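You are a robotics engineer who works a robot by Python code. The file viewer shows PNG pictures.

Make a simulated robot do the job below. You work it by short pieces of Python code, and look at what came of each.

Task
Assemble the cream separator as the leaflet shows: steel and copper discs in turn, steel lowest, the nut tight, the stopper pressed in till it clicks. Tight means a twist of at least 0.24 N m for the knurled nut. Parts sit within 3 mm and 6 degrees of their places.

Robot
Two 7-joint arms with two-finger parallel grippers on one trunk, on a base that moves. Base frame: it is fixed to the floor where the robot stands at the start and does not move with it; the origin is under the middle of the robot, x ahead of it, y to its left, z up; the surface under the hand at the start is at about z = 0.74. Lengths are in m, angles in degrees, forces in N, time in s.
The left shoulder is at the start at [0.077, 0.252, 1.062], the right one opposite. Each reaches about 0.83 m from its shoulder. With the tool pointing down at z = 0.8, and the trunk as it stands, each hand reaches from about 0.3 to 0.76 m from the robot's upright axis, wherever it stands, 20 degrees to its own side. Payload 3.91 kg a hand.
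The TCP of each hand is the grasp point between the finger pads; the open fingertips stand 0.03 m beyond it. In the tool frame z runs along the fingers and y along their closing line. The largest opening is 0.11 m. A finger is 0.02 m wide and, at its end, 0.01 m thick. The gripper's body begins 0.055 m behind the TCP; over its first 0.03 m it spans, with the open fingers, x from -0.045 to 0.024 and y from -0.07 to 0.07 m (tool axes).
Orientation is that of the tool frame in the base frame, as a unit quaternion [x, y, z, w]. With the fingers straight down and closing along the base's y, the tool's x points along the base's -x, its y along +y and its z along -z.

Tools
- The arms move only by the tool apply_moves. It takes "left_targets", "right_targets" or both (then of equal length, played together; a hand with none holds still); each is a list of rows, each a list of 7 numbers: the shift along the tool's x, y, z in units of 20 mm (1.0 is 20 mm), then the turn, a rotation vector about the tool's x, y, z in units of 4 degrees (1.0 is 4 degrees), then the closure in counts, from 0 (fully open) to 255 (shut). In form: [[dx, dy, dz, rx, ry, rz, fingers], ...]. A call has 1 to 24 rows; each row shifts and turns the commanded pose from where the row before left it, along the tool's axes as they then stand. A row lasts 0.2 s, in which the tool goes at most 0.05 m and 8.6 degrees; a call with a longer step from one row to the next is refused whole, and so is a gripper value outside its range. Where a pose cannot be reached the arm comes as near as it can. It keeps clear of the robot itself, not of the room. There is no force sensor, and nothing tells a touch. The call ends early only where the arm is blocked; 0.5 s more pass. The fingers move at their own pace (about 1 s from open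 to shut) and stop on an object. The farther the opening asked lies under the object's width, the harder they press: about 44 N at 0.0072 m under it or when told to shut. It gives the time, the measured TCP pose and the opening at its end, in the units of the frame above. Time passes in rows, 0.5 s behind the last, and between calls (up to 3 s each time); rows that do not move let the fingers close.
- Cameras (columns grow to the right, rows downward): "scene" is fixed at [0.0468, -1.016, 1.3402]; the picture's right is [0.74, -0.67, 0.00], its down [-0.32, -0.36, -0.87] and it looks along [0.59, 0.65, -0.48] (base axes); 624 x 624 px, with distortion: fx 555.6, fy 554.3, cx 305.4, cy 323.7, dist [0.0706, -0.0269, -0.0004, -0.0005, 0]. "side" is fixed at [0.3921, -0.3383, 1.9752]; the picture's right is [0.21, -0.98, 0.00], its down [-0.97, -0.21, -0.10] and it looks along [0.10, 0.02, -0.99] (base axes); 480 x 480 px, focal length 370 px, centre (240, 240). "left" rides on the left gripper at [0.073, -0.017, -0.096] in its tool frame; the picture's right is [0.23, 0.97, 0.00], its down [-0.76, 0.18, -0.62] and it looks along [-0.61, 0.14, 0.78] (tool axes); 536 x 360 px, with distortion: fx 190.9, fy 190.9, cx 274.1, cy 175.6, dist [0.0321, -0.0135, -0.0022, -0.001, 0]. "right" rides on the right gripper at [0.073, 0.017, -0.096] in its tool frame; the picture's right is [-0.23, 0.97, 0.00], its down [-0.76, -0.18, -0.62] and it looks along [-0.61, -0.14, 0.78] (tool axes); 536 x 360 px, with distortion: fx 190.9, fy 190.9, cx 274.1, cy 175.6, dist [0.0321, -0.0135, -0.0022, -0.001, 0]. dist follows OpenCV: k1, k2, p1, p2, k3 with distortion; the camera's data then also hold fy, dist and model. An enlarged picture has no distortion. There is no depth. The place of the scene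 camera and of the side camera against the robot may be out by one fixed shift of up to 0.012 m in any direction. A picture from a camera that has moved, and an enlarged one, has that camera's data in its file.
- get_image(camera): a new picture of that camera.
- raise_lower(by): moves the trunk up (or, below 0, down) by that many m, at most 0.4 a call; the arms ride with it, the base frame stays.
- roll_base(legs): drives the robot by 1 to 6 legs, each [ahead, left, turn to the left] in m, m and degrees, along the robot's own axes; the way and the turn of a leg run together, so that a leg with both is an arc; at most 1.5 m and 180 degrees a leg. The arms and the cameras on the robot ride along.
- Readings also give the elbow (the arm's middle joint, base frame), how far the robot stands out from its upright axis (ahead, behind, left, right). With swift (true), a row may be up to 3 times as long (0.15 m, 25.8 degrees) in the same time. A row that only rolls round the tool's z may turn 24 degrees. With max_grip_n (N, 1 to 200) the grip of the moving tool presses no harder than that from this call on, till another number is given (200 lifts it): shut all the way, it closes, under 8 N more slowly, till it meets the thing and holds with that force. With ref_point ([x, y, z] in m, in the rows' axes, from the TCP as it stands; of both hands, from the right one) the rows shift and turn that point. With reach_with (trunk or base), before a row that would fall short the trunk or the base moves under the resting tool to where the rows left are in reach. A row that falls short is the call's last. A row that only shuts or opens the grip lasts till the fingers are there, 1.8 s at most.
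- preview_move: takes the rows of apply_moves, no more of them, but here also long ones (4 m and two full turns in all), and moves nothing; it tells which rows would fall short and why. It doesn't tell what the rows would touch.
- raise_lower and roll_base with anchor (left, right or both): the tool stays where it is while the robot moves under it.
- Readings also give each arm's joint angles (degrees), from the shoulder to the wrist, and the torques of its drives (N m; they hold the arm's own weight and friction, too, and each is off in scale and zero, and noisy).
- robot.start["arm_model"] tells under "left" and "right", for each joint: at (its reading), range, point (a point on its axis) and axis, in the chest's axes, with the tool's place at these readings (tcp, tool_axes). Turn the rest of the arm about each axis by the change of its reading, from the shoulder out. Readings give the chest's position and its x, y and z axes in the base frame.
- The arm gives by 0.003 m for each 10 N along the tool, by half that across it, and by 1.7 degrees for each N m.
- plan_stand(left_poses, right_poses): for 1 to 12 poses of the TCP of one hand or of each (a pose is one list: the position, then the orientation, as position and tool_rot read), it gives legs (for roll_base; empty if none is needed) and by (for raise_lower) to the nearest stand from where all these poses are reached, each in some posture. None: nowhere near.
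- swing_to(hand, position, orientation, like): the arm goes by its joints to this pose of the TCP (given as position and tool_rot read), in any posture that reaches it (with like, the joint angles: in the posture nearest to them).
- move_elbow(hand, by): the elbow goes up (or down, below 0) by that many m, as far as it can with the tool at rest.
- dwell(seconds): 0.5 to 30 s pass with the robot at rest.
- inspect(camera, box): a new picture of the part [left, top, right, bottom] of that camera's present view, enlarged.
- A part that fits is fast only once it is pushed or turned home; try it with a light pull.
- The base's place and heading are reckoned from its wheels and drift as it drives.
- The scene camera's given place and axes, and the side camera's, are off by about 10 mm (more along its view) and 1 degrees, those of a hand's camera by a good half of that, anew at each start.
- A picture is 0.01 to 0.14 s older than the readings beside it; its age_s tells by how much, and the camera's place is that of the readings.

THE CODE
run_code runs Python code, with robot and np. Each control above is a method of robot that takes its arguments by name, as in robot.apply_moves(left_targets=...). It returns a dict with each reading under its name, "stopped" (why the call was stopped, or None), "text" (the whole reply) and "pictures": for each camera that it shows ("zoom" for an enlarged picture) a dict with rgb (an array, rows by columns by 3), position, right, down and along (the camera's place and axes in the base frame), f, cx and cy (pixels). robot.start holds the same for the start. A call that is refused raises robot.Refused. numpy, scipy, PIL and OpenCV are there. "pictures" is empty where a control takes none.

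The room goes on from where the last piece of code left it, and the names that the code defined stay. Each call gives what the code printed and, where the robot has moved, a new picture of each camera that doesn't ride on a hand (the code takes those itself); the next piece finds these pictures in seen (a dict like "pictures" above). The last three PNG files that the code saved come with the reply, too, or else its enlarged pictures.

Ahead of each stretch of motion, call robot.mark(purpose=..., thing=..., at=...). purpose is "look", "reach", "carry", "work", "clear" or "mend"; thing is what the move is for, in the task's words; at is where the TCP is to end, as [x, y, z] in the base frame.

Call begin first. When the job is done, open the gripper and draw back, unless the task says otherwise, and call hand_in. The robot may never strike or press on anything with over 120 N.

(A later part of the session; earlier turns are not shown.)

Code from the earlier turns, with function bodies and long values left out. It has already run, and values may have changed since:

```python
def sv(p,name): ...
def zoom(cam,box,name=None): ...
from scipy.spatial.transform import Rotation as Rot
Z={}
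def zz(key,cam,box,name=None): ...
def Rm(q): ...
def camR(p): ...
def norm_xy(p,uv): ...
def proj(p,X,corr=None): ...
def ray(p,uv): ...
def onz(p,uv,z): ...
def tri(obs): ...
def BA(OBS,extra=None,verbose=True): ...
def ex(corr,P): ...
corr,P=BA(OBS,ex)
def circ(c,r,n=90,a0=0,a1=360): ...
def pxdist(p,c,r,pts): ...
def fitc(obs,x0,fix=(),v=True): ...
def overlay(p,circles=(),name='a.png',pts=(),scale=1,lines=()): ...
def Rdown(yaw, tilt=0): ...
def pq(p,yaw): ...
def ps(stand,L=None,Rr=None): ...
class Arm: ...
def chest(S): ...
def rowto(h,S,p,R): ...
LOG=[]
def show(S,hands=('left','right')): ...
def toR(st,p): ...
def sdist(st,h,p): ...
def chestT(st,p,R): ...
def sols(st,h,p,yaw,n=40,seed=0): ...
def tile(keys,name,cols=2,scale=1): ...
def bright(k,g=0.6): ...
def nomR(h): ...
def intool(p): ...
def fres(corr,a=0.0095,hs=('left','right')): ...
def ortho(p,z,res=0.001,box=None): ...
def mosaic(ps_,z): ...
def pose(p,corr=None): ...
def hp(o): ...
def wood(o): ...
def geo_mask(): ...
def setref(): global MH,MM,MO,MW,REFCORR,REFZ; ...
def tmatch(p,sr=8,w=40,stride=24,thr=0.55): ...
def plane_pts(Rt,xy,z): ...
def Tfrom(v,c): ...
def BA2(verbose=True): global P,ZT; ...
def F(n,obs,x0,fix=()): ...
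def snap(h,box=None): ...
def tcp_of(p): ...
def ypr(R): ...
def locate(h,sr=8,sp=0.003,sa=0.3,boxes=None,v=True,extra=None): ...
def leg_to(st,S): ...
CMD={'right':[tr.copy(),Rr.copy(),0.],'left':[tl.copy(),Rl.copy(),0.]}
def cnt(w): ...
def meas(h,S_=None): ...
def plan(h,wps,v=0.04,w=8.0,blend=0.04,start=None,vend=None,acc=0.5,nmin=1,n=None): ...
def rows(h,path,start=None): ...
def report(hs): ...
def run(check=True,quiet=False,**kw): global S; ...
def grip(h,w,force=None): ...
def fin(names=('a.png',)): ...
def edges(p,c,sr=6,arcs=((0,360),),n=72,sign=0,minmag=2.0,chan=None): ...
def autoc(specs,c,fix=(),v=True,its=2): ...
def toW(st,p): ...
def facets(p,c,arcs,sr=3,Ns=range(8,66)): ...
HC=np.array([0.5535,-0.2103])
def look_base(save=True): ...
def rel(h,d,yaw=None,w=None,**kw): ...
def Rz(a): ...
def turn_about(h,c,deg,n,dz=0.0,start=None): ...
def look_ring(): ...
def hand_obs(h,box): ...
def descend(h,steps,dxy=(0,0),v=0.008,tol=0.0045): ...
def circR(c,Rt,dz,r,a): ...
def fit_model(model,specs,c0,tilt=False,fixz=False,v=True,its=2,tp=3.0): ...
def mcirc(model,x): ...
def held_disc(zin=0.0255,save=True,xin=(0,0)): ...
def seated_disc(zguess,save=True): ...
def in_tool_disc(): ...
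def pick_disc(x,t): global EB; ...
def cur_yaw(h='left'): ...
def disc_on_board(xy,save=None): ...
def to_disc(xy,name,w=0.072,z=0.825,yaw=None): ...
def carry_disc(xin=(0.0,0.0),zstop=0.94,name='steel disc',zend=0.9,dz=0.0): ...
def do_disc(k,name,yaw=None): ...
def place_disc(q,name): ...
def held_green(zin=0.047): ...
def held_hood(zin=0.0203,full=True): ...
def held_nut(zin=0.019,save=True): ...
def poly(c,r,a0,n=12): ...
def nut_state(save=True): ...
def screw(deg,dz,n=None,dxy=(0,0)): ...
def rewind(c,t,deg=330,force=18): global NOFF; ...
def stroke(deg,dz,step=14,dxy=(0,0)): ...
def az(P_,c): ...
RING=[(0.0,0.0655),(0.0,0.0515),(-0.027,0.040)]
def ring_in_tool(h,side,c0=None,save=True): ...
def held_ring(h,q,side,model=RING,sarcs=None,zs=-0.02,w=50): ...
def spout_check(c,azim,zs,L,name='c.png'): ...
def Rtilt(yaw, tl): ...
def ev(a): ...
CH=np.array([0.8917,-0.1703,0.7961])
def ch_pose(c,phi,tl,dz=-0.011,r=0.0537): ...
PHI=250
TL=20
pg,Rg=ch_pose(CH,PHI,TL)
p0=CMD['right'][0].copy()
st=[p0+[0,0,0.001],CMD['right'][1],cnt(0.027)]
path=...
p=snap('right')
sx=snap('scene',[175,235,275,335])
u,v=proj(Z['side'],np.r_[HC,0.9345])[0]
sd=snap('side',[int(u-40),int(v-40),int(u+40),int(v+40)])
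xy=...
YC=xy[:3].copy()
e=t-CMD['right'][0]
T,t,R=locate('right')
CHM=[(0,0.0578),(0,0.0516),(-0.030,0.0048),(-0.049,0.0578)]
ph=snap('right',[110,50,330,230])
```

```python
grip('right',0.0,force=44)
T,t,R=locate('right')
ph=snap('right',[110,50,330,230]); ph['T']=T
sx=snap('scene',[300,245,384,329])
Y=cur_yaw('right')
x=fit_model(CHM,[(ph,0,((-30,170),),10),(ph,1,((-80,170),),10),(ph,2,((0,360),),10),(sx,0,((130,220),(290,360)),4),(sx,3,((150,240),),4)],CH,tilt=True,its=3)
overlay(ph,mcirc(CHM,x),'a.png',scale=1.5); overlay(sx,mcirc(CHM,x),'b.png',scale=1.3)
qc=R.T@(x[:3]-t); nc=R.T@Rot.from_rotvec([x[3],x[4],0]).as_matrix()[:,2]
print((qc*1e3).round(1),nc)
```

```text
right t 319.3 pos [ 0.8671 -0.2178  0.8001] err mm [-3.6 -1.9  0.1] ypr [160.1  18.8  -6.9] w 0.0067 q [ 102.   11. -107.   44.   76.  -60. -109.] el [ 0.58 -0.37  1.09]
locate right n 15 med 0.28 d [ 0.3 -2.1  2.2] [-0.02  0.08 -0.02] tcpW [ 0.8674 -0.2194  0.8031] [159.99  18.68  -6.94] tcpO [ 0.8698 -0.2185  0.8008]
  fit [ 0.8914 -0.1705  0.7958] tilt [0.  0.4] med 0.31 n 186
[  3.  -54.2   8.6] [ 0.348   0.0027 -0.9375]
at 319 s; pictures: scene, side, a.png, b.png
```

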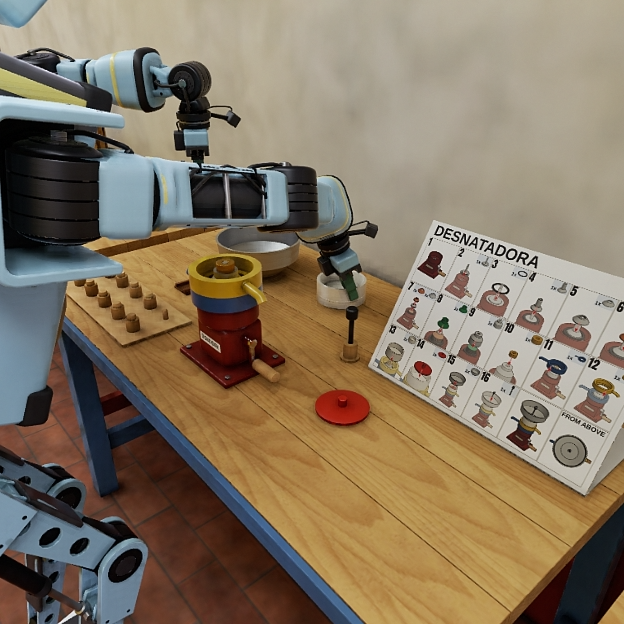

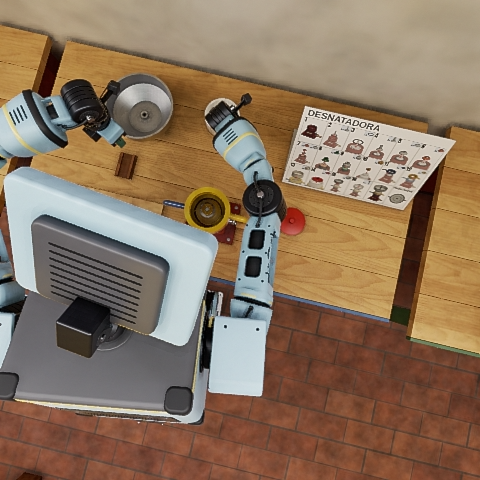

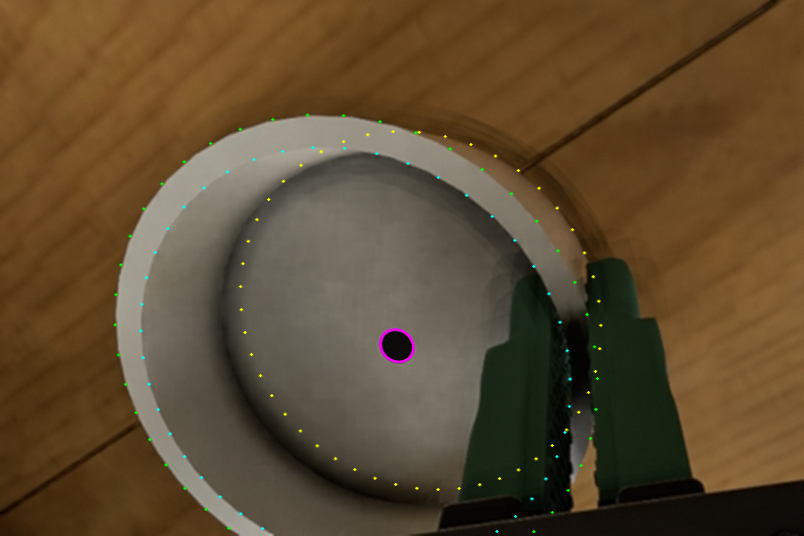

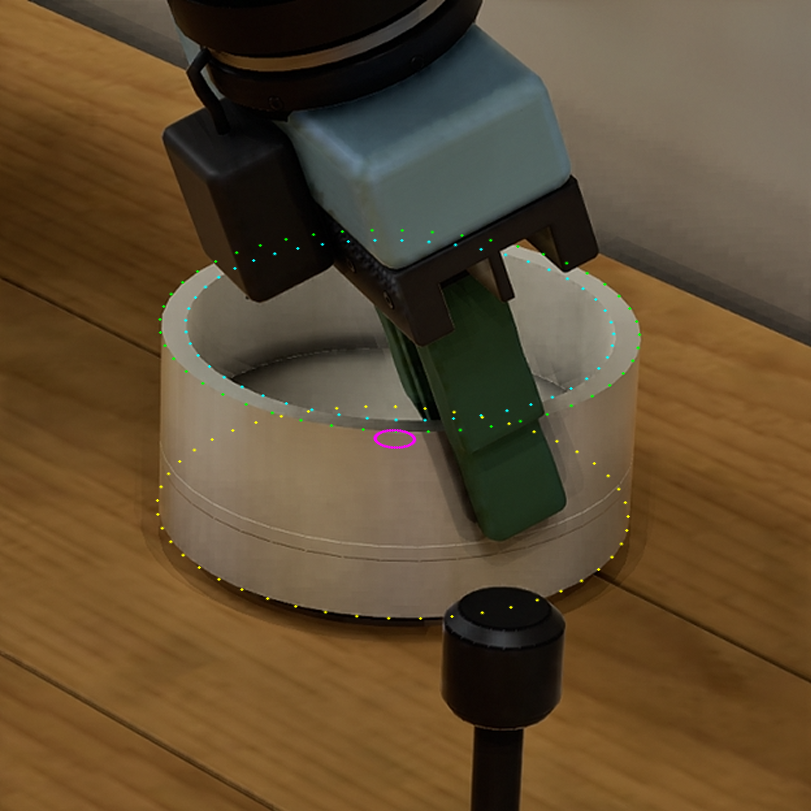

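```python
R2=Rtilt(100,TL); e2=np.array([-0.0005,-0.0025,0.002])
ctop=np.r_[YC[:2],1.018]; p2=ctop-R2@qc-e2
p0=CMD['right'][0].copy()
path=plan('right',[(p0+[0,0,0.08],None,None),(np.array([0.70,-0.225,p2[2]+0.008]),Rtilt(128,TL),None),(p2,R2,None)],v=0.04,blend=[0.04,0.06])
print(len(path),p2)
robot.mark(purpose='carry',thing='float chamber',at=list(p2+[0,0,-0.034]))
run(right=path)
def held_ch(q,box=[110,50,330,230],w=50,sa=((130,360),),sb=((150,320),)):
    T,t,R=locate('right'); ph=snap('right',box); ph['T']=T; c0=t+R@q; Y=cur_yaw('right')-160
    u,v=proj(Z['scene'],c0+[0,0,-0.035])[0]; sx=snap('scene',[int(u-w),int(v-w),int(u+w),int(v+w)])
    x=fit_model(CHM,[(ph,0,((-30+Y,170+Y),),10),(ph,1,((-80+Y,170+Y),),10),(ph,2,((0,360),),10),(sx,0,sa,4),(sx,3,sb,4)],c0,tilt=True,its=3)
    Rt=Rot.from_rotvec([x[3],x[4],0]).as_matrix(); bot=x[:3]+Rt@[0,0,-0.056]
    overlay(ph,mcirc(CHM,x)+[[*YC,0.0655]],'a.png',scale=1.5); overlay(sx,mcirc(CHM,x)+[[*YC,0.0655]],'b.png',scale=1.5)
    print('  held: in tool',(R.T@(x[:3]-t)*1e3).round(1),'bottom-YC mm',((bot[:2]-YC[:2])*1e3).round(2),'top z',x[2].round(4),'err',((t-CMD['right'][0])*1e3).round(1))
    return x,bot,t,R
x,bot,t,R=held_ch(qc,sa=((230,360),))
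```

```text
16 [ 0.4992 -0.2111  1.0231]
right t 322.9 pos [ 0.4948 -0.2122  1.0233] err mm [-4.4 -1.1  0.2] ypr [100.2   3.6 -19.9] w 0.0066 q [ 131.   24.  -98.  129.  105. -100.   10.] el [ 0.57 -0.44  1.25]
locate right n 65 med 0.16 d [ 0.1 -1.   2. ] [-0.04 -0.05 -0.09] tcpW [ 0.4966 -0.2124  1.024 ] [100.25   3.58 -19.99] tcpO [ 0.4989 -0.2124  1.022 ]
  fit [ 0.5511 -0.2082  1.017 ] tilt [-0.1 -0. ] med 0.27 n 193
  held: in tool [  2.8 -54.3   8.5] bottom-YC mm [-2.04  1.52] top z 1.017 err [-2.6 -1.2  0.9]
at 323 s; pictures: scene, side, a.png, b.png
```

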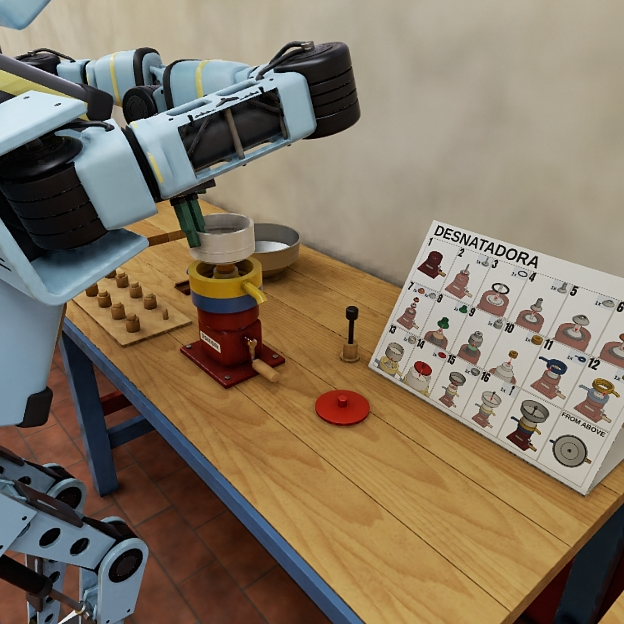

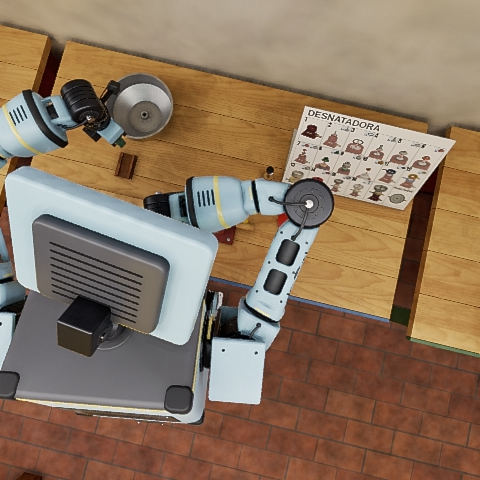

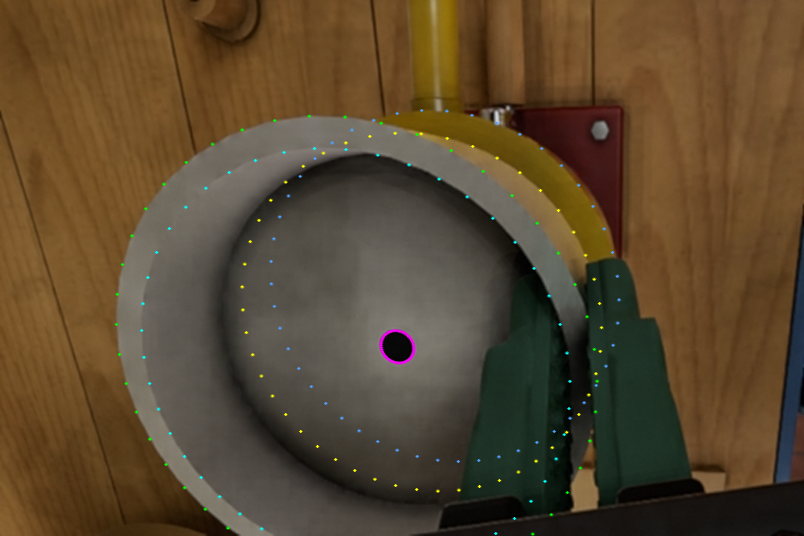

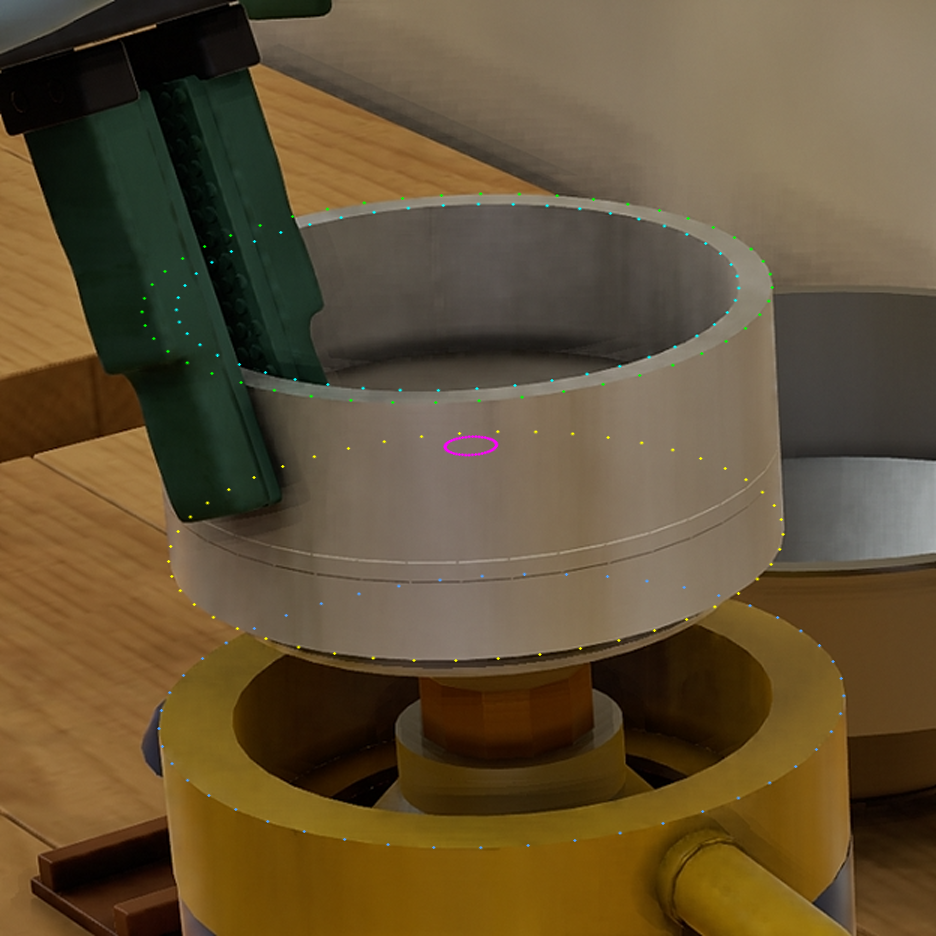

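```python
d=YC[:2]-bot[:2]
run(right=rel('right',[d[0]*0.9,d[1]*0.9,0.9938-x[2]],v=0.02))
x,bot,t,R=held_ch(qc,sa=((230,360),))
```

```text
right t 324.1 pos [ 0.4982 -0.2127  0.9999] err mm [-2.8 -0.2  0. ] ypr [ 99.8   3.5 -19.7] w 0.0066 q [ 129.   24. -101.  129.  101.  -97.   11.] el [ 0.57 -0.44  1.24]
locate right n 64 med 0.18 d [ 1.  -1.6  1.6] [ 0.01 -0.15 -0.1 ] tcpW [ 0.4997 -0.2129  1.001 ] [ 99.76   3.52 -19.69] tcpO [ 0.5009 -0.2126  0.9993]
  fit [ 0.5542 -0.2092  0.9942] tilt [ 0.1 -0.1] med 0.3 n 196
  held: in tool [  2.9 -54.3   8.5] bottom-YC mm [1.17 0.78] top z 0.9942 err [-1.3 -0.5  1.1]
at 324 s; pictures: scene, side, a.png, b.png
```

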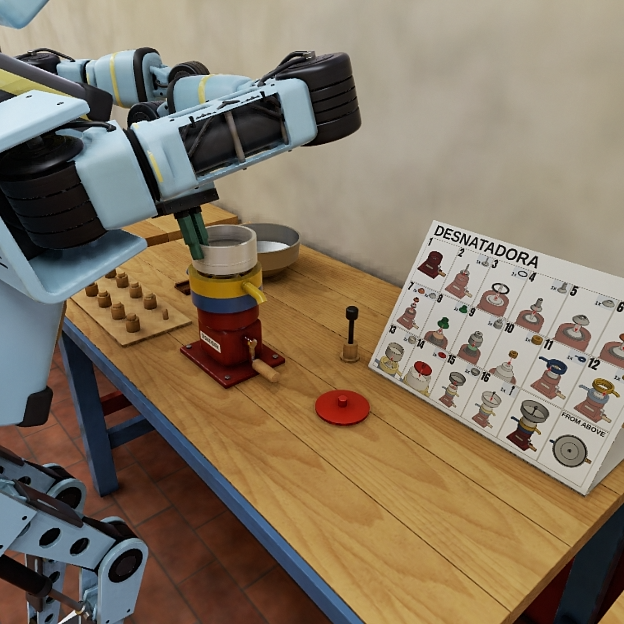

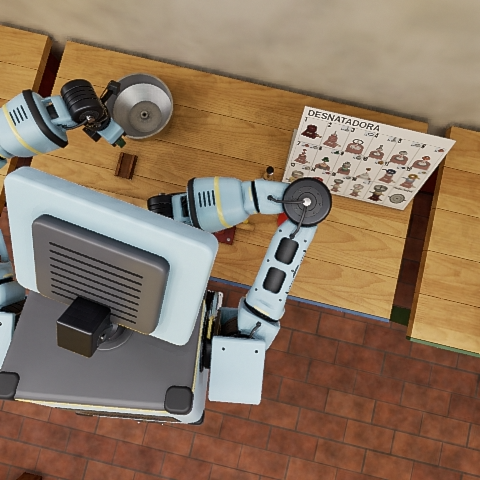

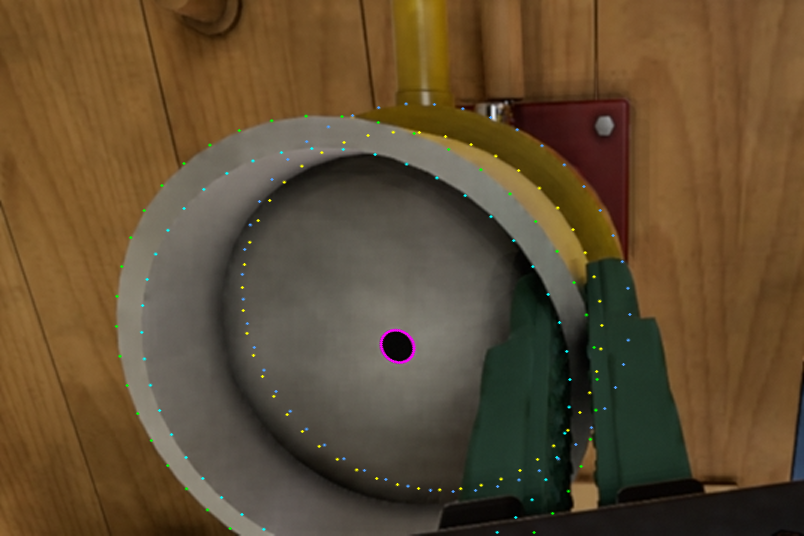

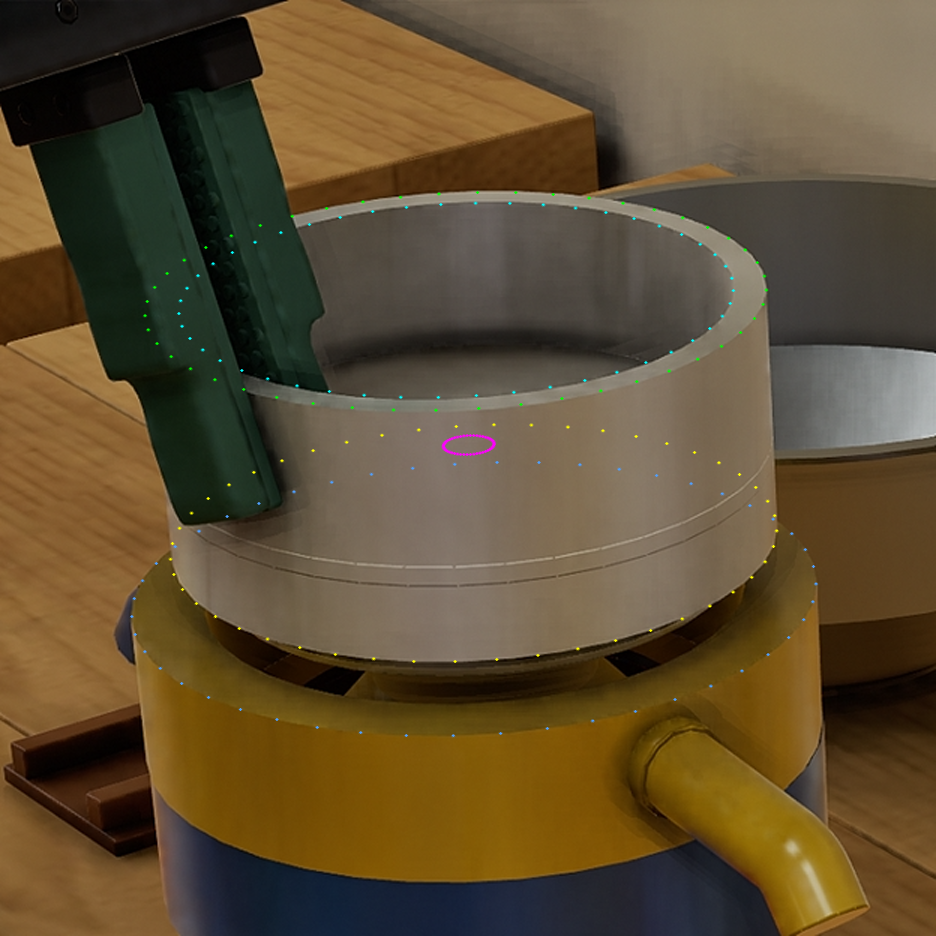

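```python
d=YC[:2]-bot[:2]
ok=descend('right',[0.003,0.009],dxy=d*0.8,v=0.005)
x,bot,t,R=held_ch(qc,sa=((230,360),))
```

```text
z cmd 0.9969 lag -0.3 mm [14.46, 0.92, 6.93, -1.88]
 z cmd 0.9879 lag 1.1 mm [13.75, 0.41, 6.38, -2.28]
locate right n 63 med 0.15 d [ 0.3 -0.3  1.2] [-0.03 -0.07  0.02] tcpW [ 0.4983 -0.2148  0.9903] [ 99.9    3.45 -19.76] tcpO [ 0.5005 -0.2156  0.9891]
  fit [ 0.5528 -0.211   0.9834] tilt [0. 0.] med 0.3 n 196
  held: in tool [  2.9 -54.3   8.5] bottom-YC mm [-0.35 -1.07] top z 0.9834 err [-1.8 -1.7  2.5]
at 326 s; pictures: scene, side, a.png, b.png
```

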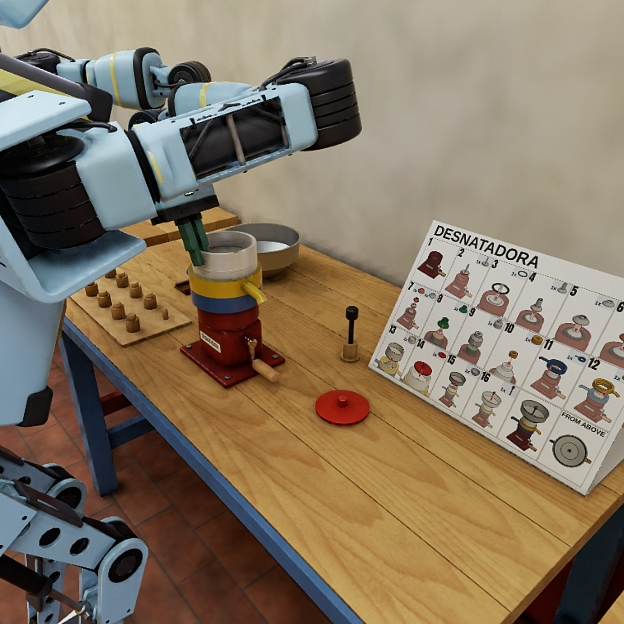

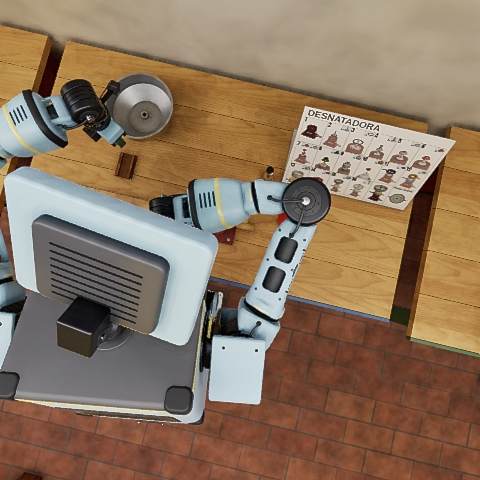

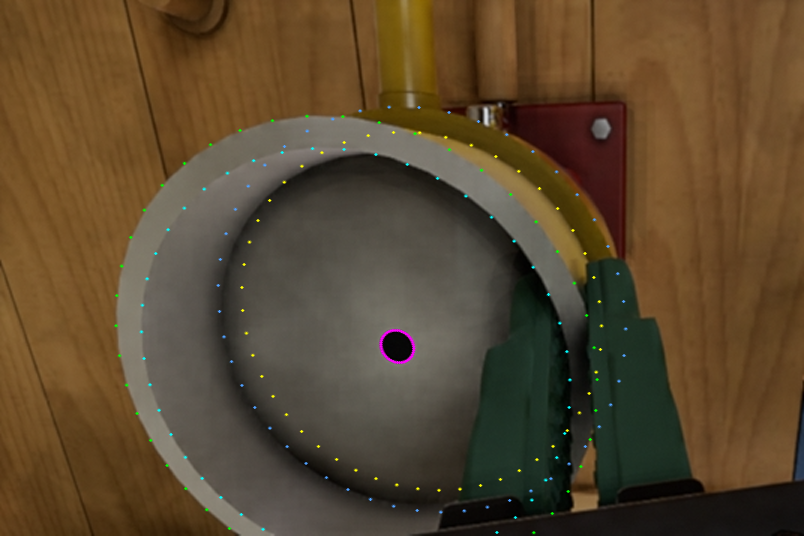

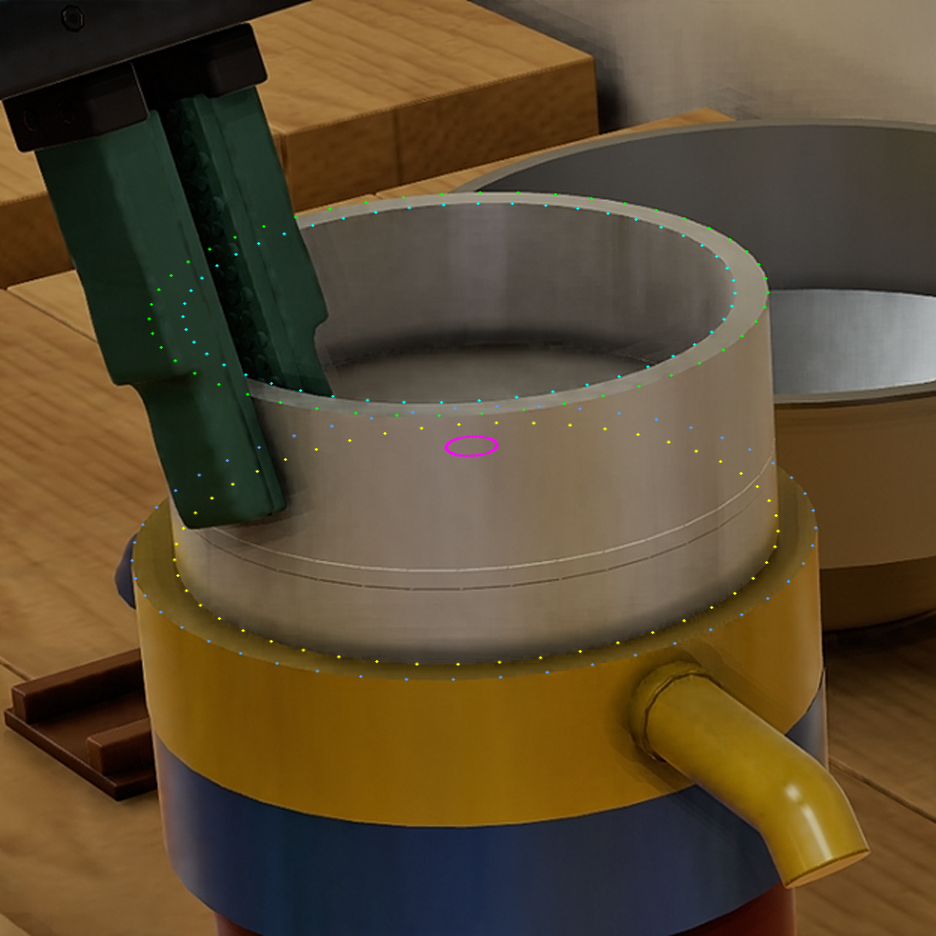

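```python
print({k:np.round(v,4) for k,v in P.items()})
FC=np.array([0.6030,-0.4713,0.7649])
p0=CMD['right'][0].copy()
st=[p0+[0,0,0.001],CMD['right'][1],cnt(0.024)]
pf=np.array([FC[0],FC[1],0.7808])
path=plan('right',[(p0+[0,0,0.075],None,None),(np.array([0.575,-0.32,1.055]),Rtilt(100,8),0.036),(pf+[0,0,0.20],Rdown(100),None),(pf+[0,0,0.05],Rdown(100),0.036)],v=0.045,blend=[0.03,0.06,0.08],start=st)
print(len(path), robot.preview_move(right_targets=rows('right',path+[(pf,Rdown(100),cnt(0.03))]))['text'])
print(np.round([p[0] for p in path],3))
for zc in (0.78,0.80,0.82): print(zc,onz(dict(seen['scene'],cam='scene'),(277,377),zc))
```

```text
{'bA': array([ 0.4999, -0.1395,  0.7552]), 'bB': array([ 0.4974, -0.2793,  0.7553]), 'bC': array([ 0.6072, -0.2813,  0.7552]), 'bD': array([ 0.6097, -0.142 ,  0.7552]), 'tip': array([ 0.553 , -0.2108,  0.8583]), 'dist': array([0.5274, 0.0042, 0.7991]), 'n1': array([0.4525, 0.0054, 0.7828]), 'n2': array([0.4533, 0.0768, 0.7832]), 'n3': array([0.455 , 0.1496, 0.7828]), 'n4': array([0.4557, 0.2212, 0.7834]), 'n5': array([0.4571, 0.2941, 0.7825]), 'f2': array([0.5281, 0.0763, 0.7829]), 'f3': array([0.5298, 0.1479, 0.7829]), 'f5': array([0.5314, 0.2924, 0.7828]), 'nut': array([ 0.7703, -0.1997,  0.7545]), 'hood': array([ 0.4229, -0.5829,  0.8007]), 'float': array([ 0.6027, -0.4712,  0.7649]), 'spin': array([ 0.9132, -0.3273,  0.837 ]), 'stop': array([ 0.7301, -0.3628,  0.8513]), 'tank': array([0.8478, 0.0896, 0.7665])}
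14 every row is in reach
[[ 0.5   -0.213  1.   ]
 [ 0.5   -0.213  1.033]
 [ 0.515 -0.234  1.061]
 [ 0.54  -0.27   1.059]
 [ 0.562 -0.307  1.053]
 [ 0.578 -0.346  1.041]
 [ 0.587 -0.384  1.023]
 [ 0.594 -0.422  1.003]
 [ 0.6   -0.452  0.973]
 [ 0.603 -0.469  0.933]
 [ 0.603 -0.471  0.89 ]
 [ 0.603 -0.471  0.858]
 [ 0.603 -0.471  0.838]
 [ 0.603 -0.471  0.831]]
0.78 [ 0.5438 -0.3671  0.78  ]
0.8 [ 0.5263 -0.3898  0.8   ]
0.82 [ 0.5088 -0.4126  0.82  ]
at 326 s; pictures: scene, side
```

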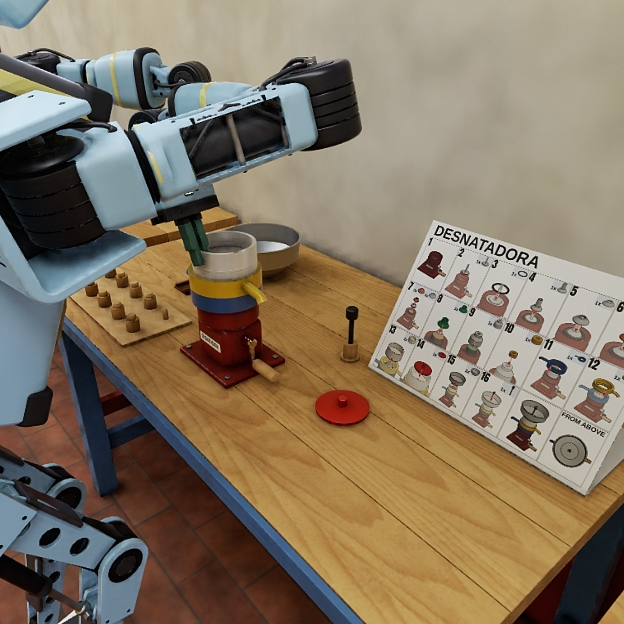

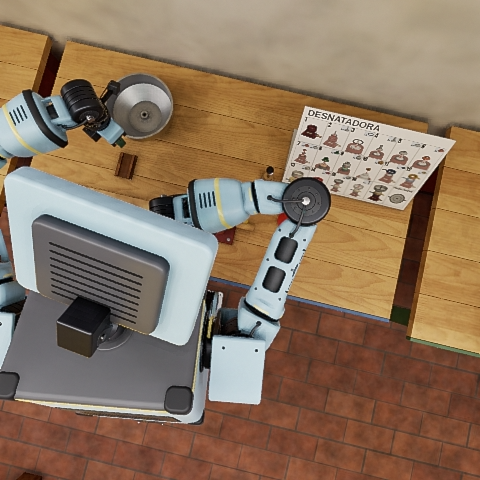

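```python
robot.mark(purpose='clear',thing='float chamber',at=list(p0+[0,0,0.075]))
run(right=[(st[0],st[1],255.)],check=False,quiet=True)
grip('right',0.024)
robot.mark(purpose='reach',thing='float',at=list(pf))
run(right=path)
T,t,R=locate('right')
ph=snap('right',[160,60,360,220]); ph['T']=T
FLM=[(0,0.0078),(-0.0169,0.0468)]
overlay(ph,mcirc(FLM,FC),'a.png',scale=1.5)
u,v=proj(Z['scene'],np.r_[HC,0.96])[0]; sx=snap('scene',[int(u-50),int(v-50),int(u+50),int(v+50)])
u,v=proj(Z['side'],np.r_[HC,0.98])[0]; sd=snap('side',[int(u-40),int(v-40),int(u+40),int(v+40)])
xc=fit_model(CHM,[(sx,0,((0,360),),4),(sx,1,((0,360),),4),(sd,0,((0,360),),4),(sd,1,((0,360),),4),(sd,2,((0,360),),4)],np.r_[HC,0.9834],tilt=True)
CC=xc[:3].copy()
overlay(sx,mcirc(CHM,xc),'b.png',scale=1.3); overlay(sd,mcirc(CHM,xc),'c.png',scale=1.3)
print((t-CMD['right'][0])*1e3)
```

```text
right t 326.9 pos [ 0.4987 -0.2154  0.9876] err mm [-1.4 -2.3 -1.3] ypr [ 99.9   3.4 -19.9] w 0.0236 q [ 128.   24. -102.  130.  100.  -97.   11.] el [ 0.57 -0.44  1.23]
right t 330.1 pos [ 0.6018 -0.4724  0.8311] err mm [-1.2 -1.1  0.3] ypr [100.    0.2   0. ] w 0.0356 q [ 111.   75. -112.  116.   78.  -68.  -49.] el [ 0.4  -0.67  1.14]
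locate right n 28 med 0.3 d [-0.9 -0.6  1.2] [-0.11 -0.13 -0.08] tcpW [ 0.6013 -0.472   0.833 ] [100.05   0.27  -0.02] tcpO [ 0.6044 -0.4724  0.8319]
  fit [ 0.553  -0.211   0.9819] tilt [ 0.1 -0. ] med 0.1 n 206
[-1.7085 -0.6505  2.2276]
at 330 s; pictures: scene, side, a.png, b.png, c.png
```

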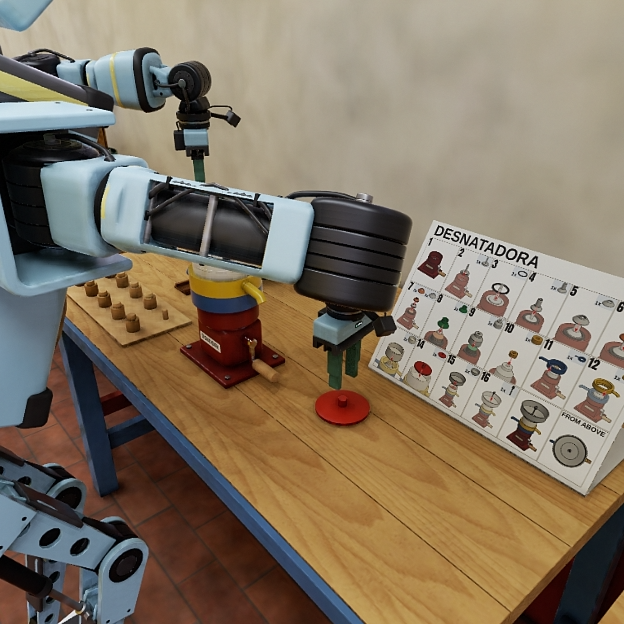

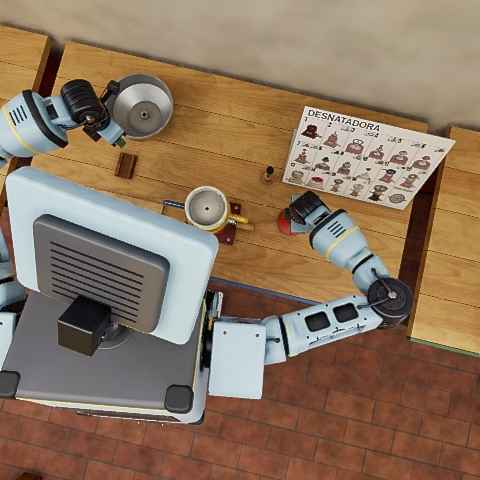

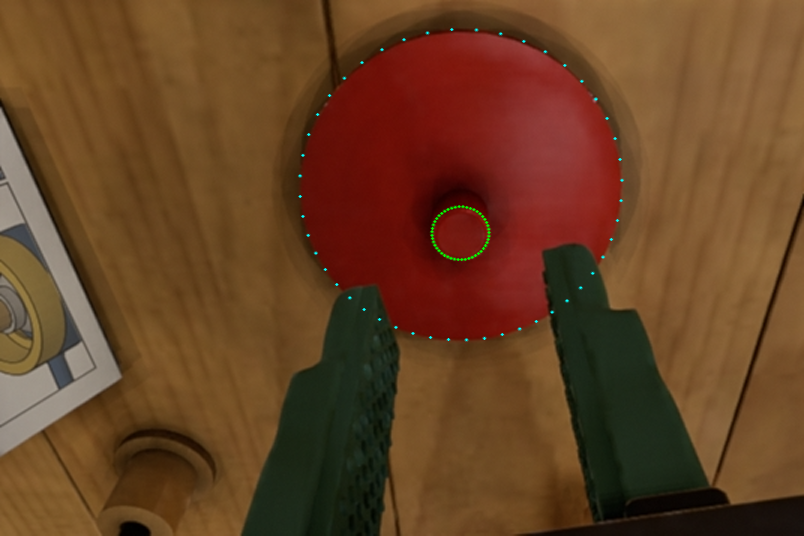

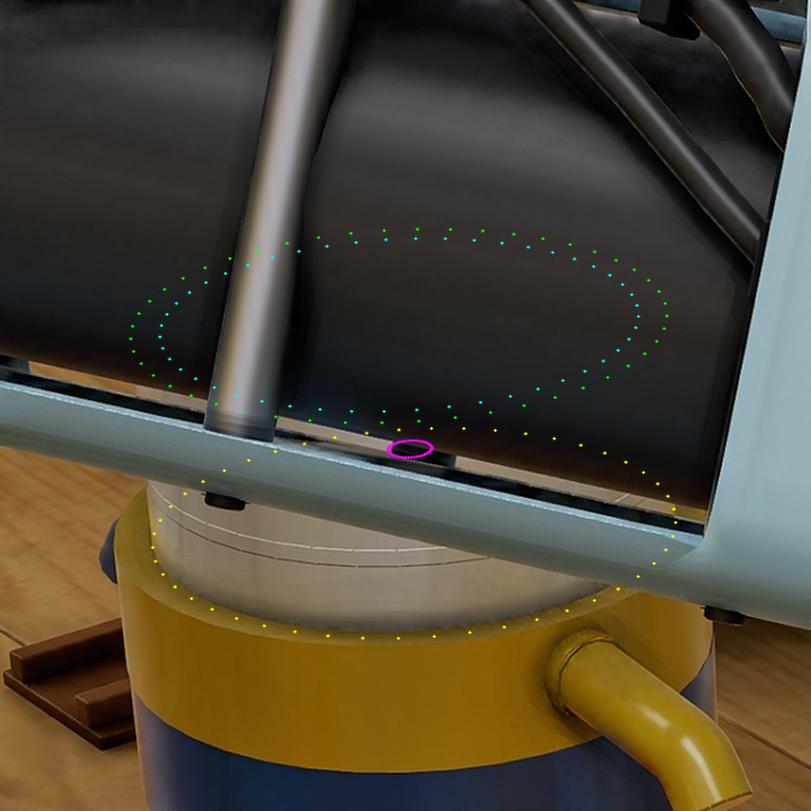

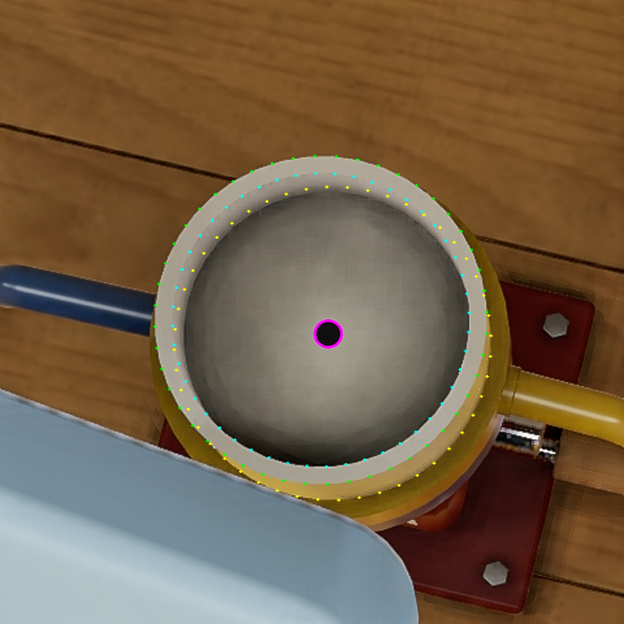

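```python
xc=fit_model(CHM,[(sd,0,((0,360),),4),(sd,1,((0,360),),4),(sd,2,((0,360),),4)],np.r_[HC,0.9834],fixz=True); CC=xc[:3].copy()
xf=fit_model(FLM,[(ph,0,((0,360),),5),(ph,1,((180,360),(0,20)),6)],FC,fixz=True)
e=t-CMD['right'][0]; pf=np.array([xf[0],xf[1],0.7808])
run(right=plan('right',[(pf-e,None,0.028)],v=0.025))
T,t,R=locate('right'); print(((t-pf)*1e3).round(1))
zz('f1','scene',[305,350,385,430],'b.png')
ph=snap('right',[160,80,360,240]); ph['T']=T; overlay(ph,mcirc(FLM,FC),'a.png',scale=1.5)
```

```text
fit [ 0.5528 -0.2111  0.9834] tilt [-0.  0.] med 0.14 n 200
  fit [ 0.6029 -0.4708  0.7649] tilt [ 0. -0.] med 0.31 n 114
right t 331.7 pos [ 0.6024 -0.471   0.7809] err mm [-2.2 -0.9  2.3] ypr [100.   0.   0.] w 0.029 q [ 105.   71. -114.  110.   74.  -61.  -48.] el [ 0.42 -0.66  1.13]
locate right n 14 med 0.28 d [-0.7 -0.5  1.9] [-0.11 -0.18 -0.08] tcpW [ 0.6035 -0.471   0.7831] [100.04   0.14  -0.09] tcpO [ 0.6064 -0.4715  0.7814]
[ 0.7 -0.2  2.3]
f1 (624, 624, 3) 4337.8 3.1 -205.8
at 332 s; pictures: scene, side, b.png, a.png
```

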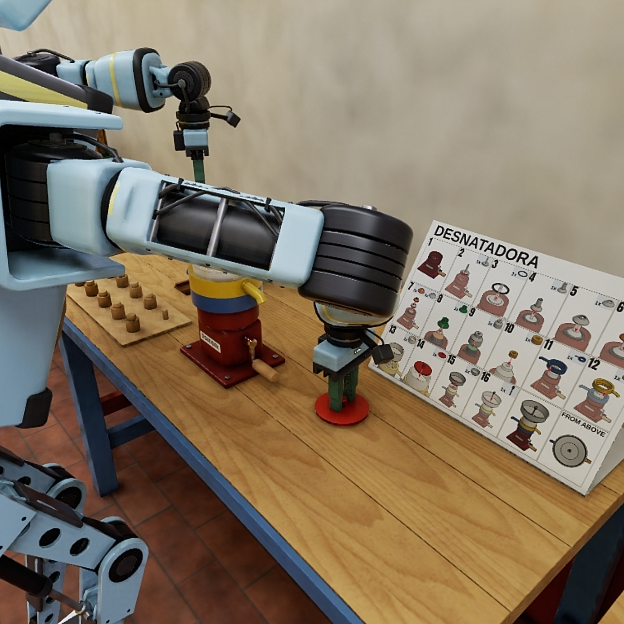

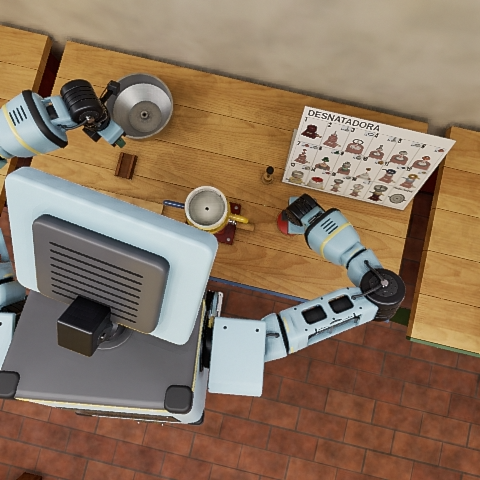

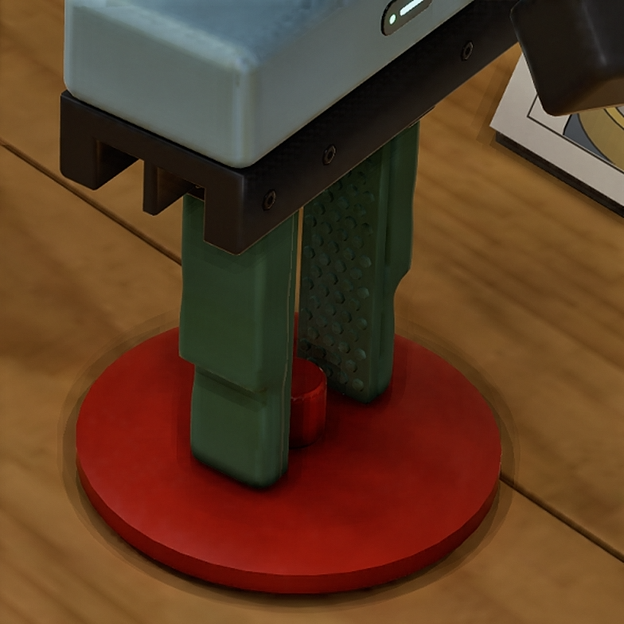

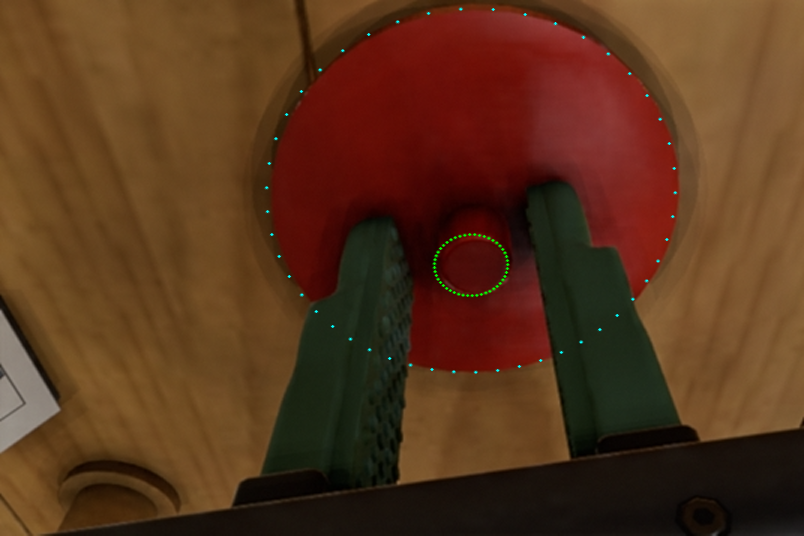

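```python
for l in LOG[-3:]: print(l[2].round(4),l[6])
overlay('f1',[[*xf[:2],0.748,0.0468],[*xf[:2],0.7402,0.0468],[*xf[:2],0.7649,0.0078],[*xf[:2],0.748,0.0078],[*xf[:2],0.753,0.0078]],'a.png',scale=1.6,pts=[t+R@np.array([sx_*0.01,sy*0.0145,0.03]) for sx_ in(1,-1) for sy in (1,-1)])
print([k for k in Z if 'fl' in k.lower()])
```

```text
[ 0.5001 -0.2131  0.9889] [14.78, 0.28, 7.2, -1.71, 0.17, -0.29, 0.06]
[ 0.603  -0.4713  0.8308] [10.31, 1.2, 7.58, 0.58, 0.02, 0.02, 0.11]
[ 0.6046 -0.4701  0.7786] [9.06, 2.64, 5.34, -0.23, -0.17, 0.19, 0.08]
[]
at 332 s; pictures: a.png
```

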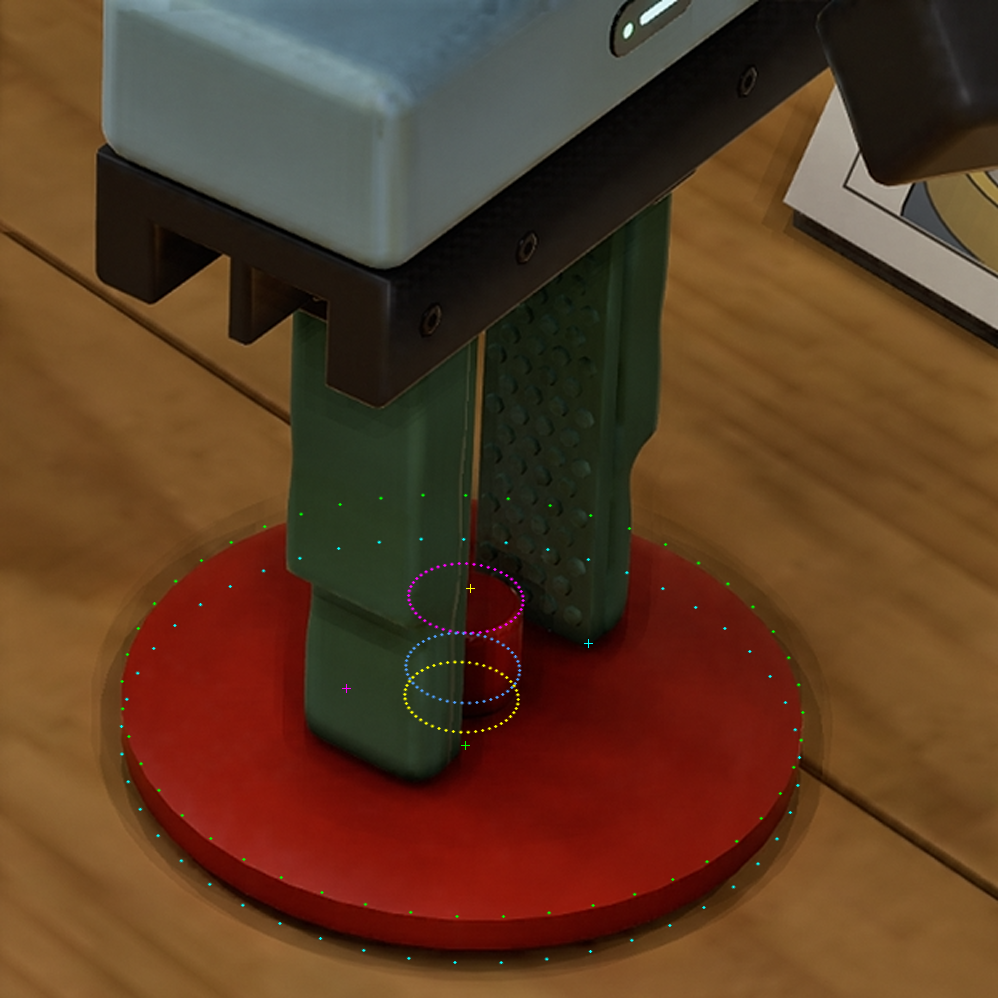

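```python
run(right=rel('right',[0,0,0.003],w=0.024),check=False,quiet=True)
grip('right',0.0,force=30)
T,t,R=locate('right')
ph=snap('right',[160,70,360,230]); ph['T']=T
FLM=[(0,0.0078),(-0.0175,0.0468),(-0.0225,0.0468)]
sx=snap('scene',[305,360,385,440])
xf=fit_model(FLM,[(ph,0,((0,360),),6),(ph,1,((190,360),),8),(sx,1,((160,360),),4),(sx,2,((160,320),),4)],np.r_[xf[:2],0.7649],tilt=True,its=3)
qf=R.T@(xf[:3]-t); print((qf*1e3).round(1))
overlay(ph,mcirc(FLM,xf),'a.png',scale=1.5); overlay(sx,mcirc(FLM,xf),'b.png',scale=1.5)
```

```text
right t 333.0 pos [ 0.6019 -0.4713  0.7826] err mm [-2.7 -1.2  1. ] ypr [100.    0.2   0. ] w 0.0148 q [ 105.   72. -114.  111.   74.  -61.  -48.] el [ 0.42 -0.67  1.13]
locate right n 15 med 0.27 d [-1.4 -0.5  1.4] [-0.06 -0.11 -0.14] tcpW [ 0.6025 -0.4713  0.7835] [100.04   0.24  -0.05] tcpO [ 0.6062 -0.4719  0.7822]
  fit [ 0.6032 -0.4712  0.7657] tilt [0.1 0.4] med 0.54 n 170
[-0.1 -0.6 17.8]
at 333 s; pictures: scene, side, a.png, b.png
```

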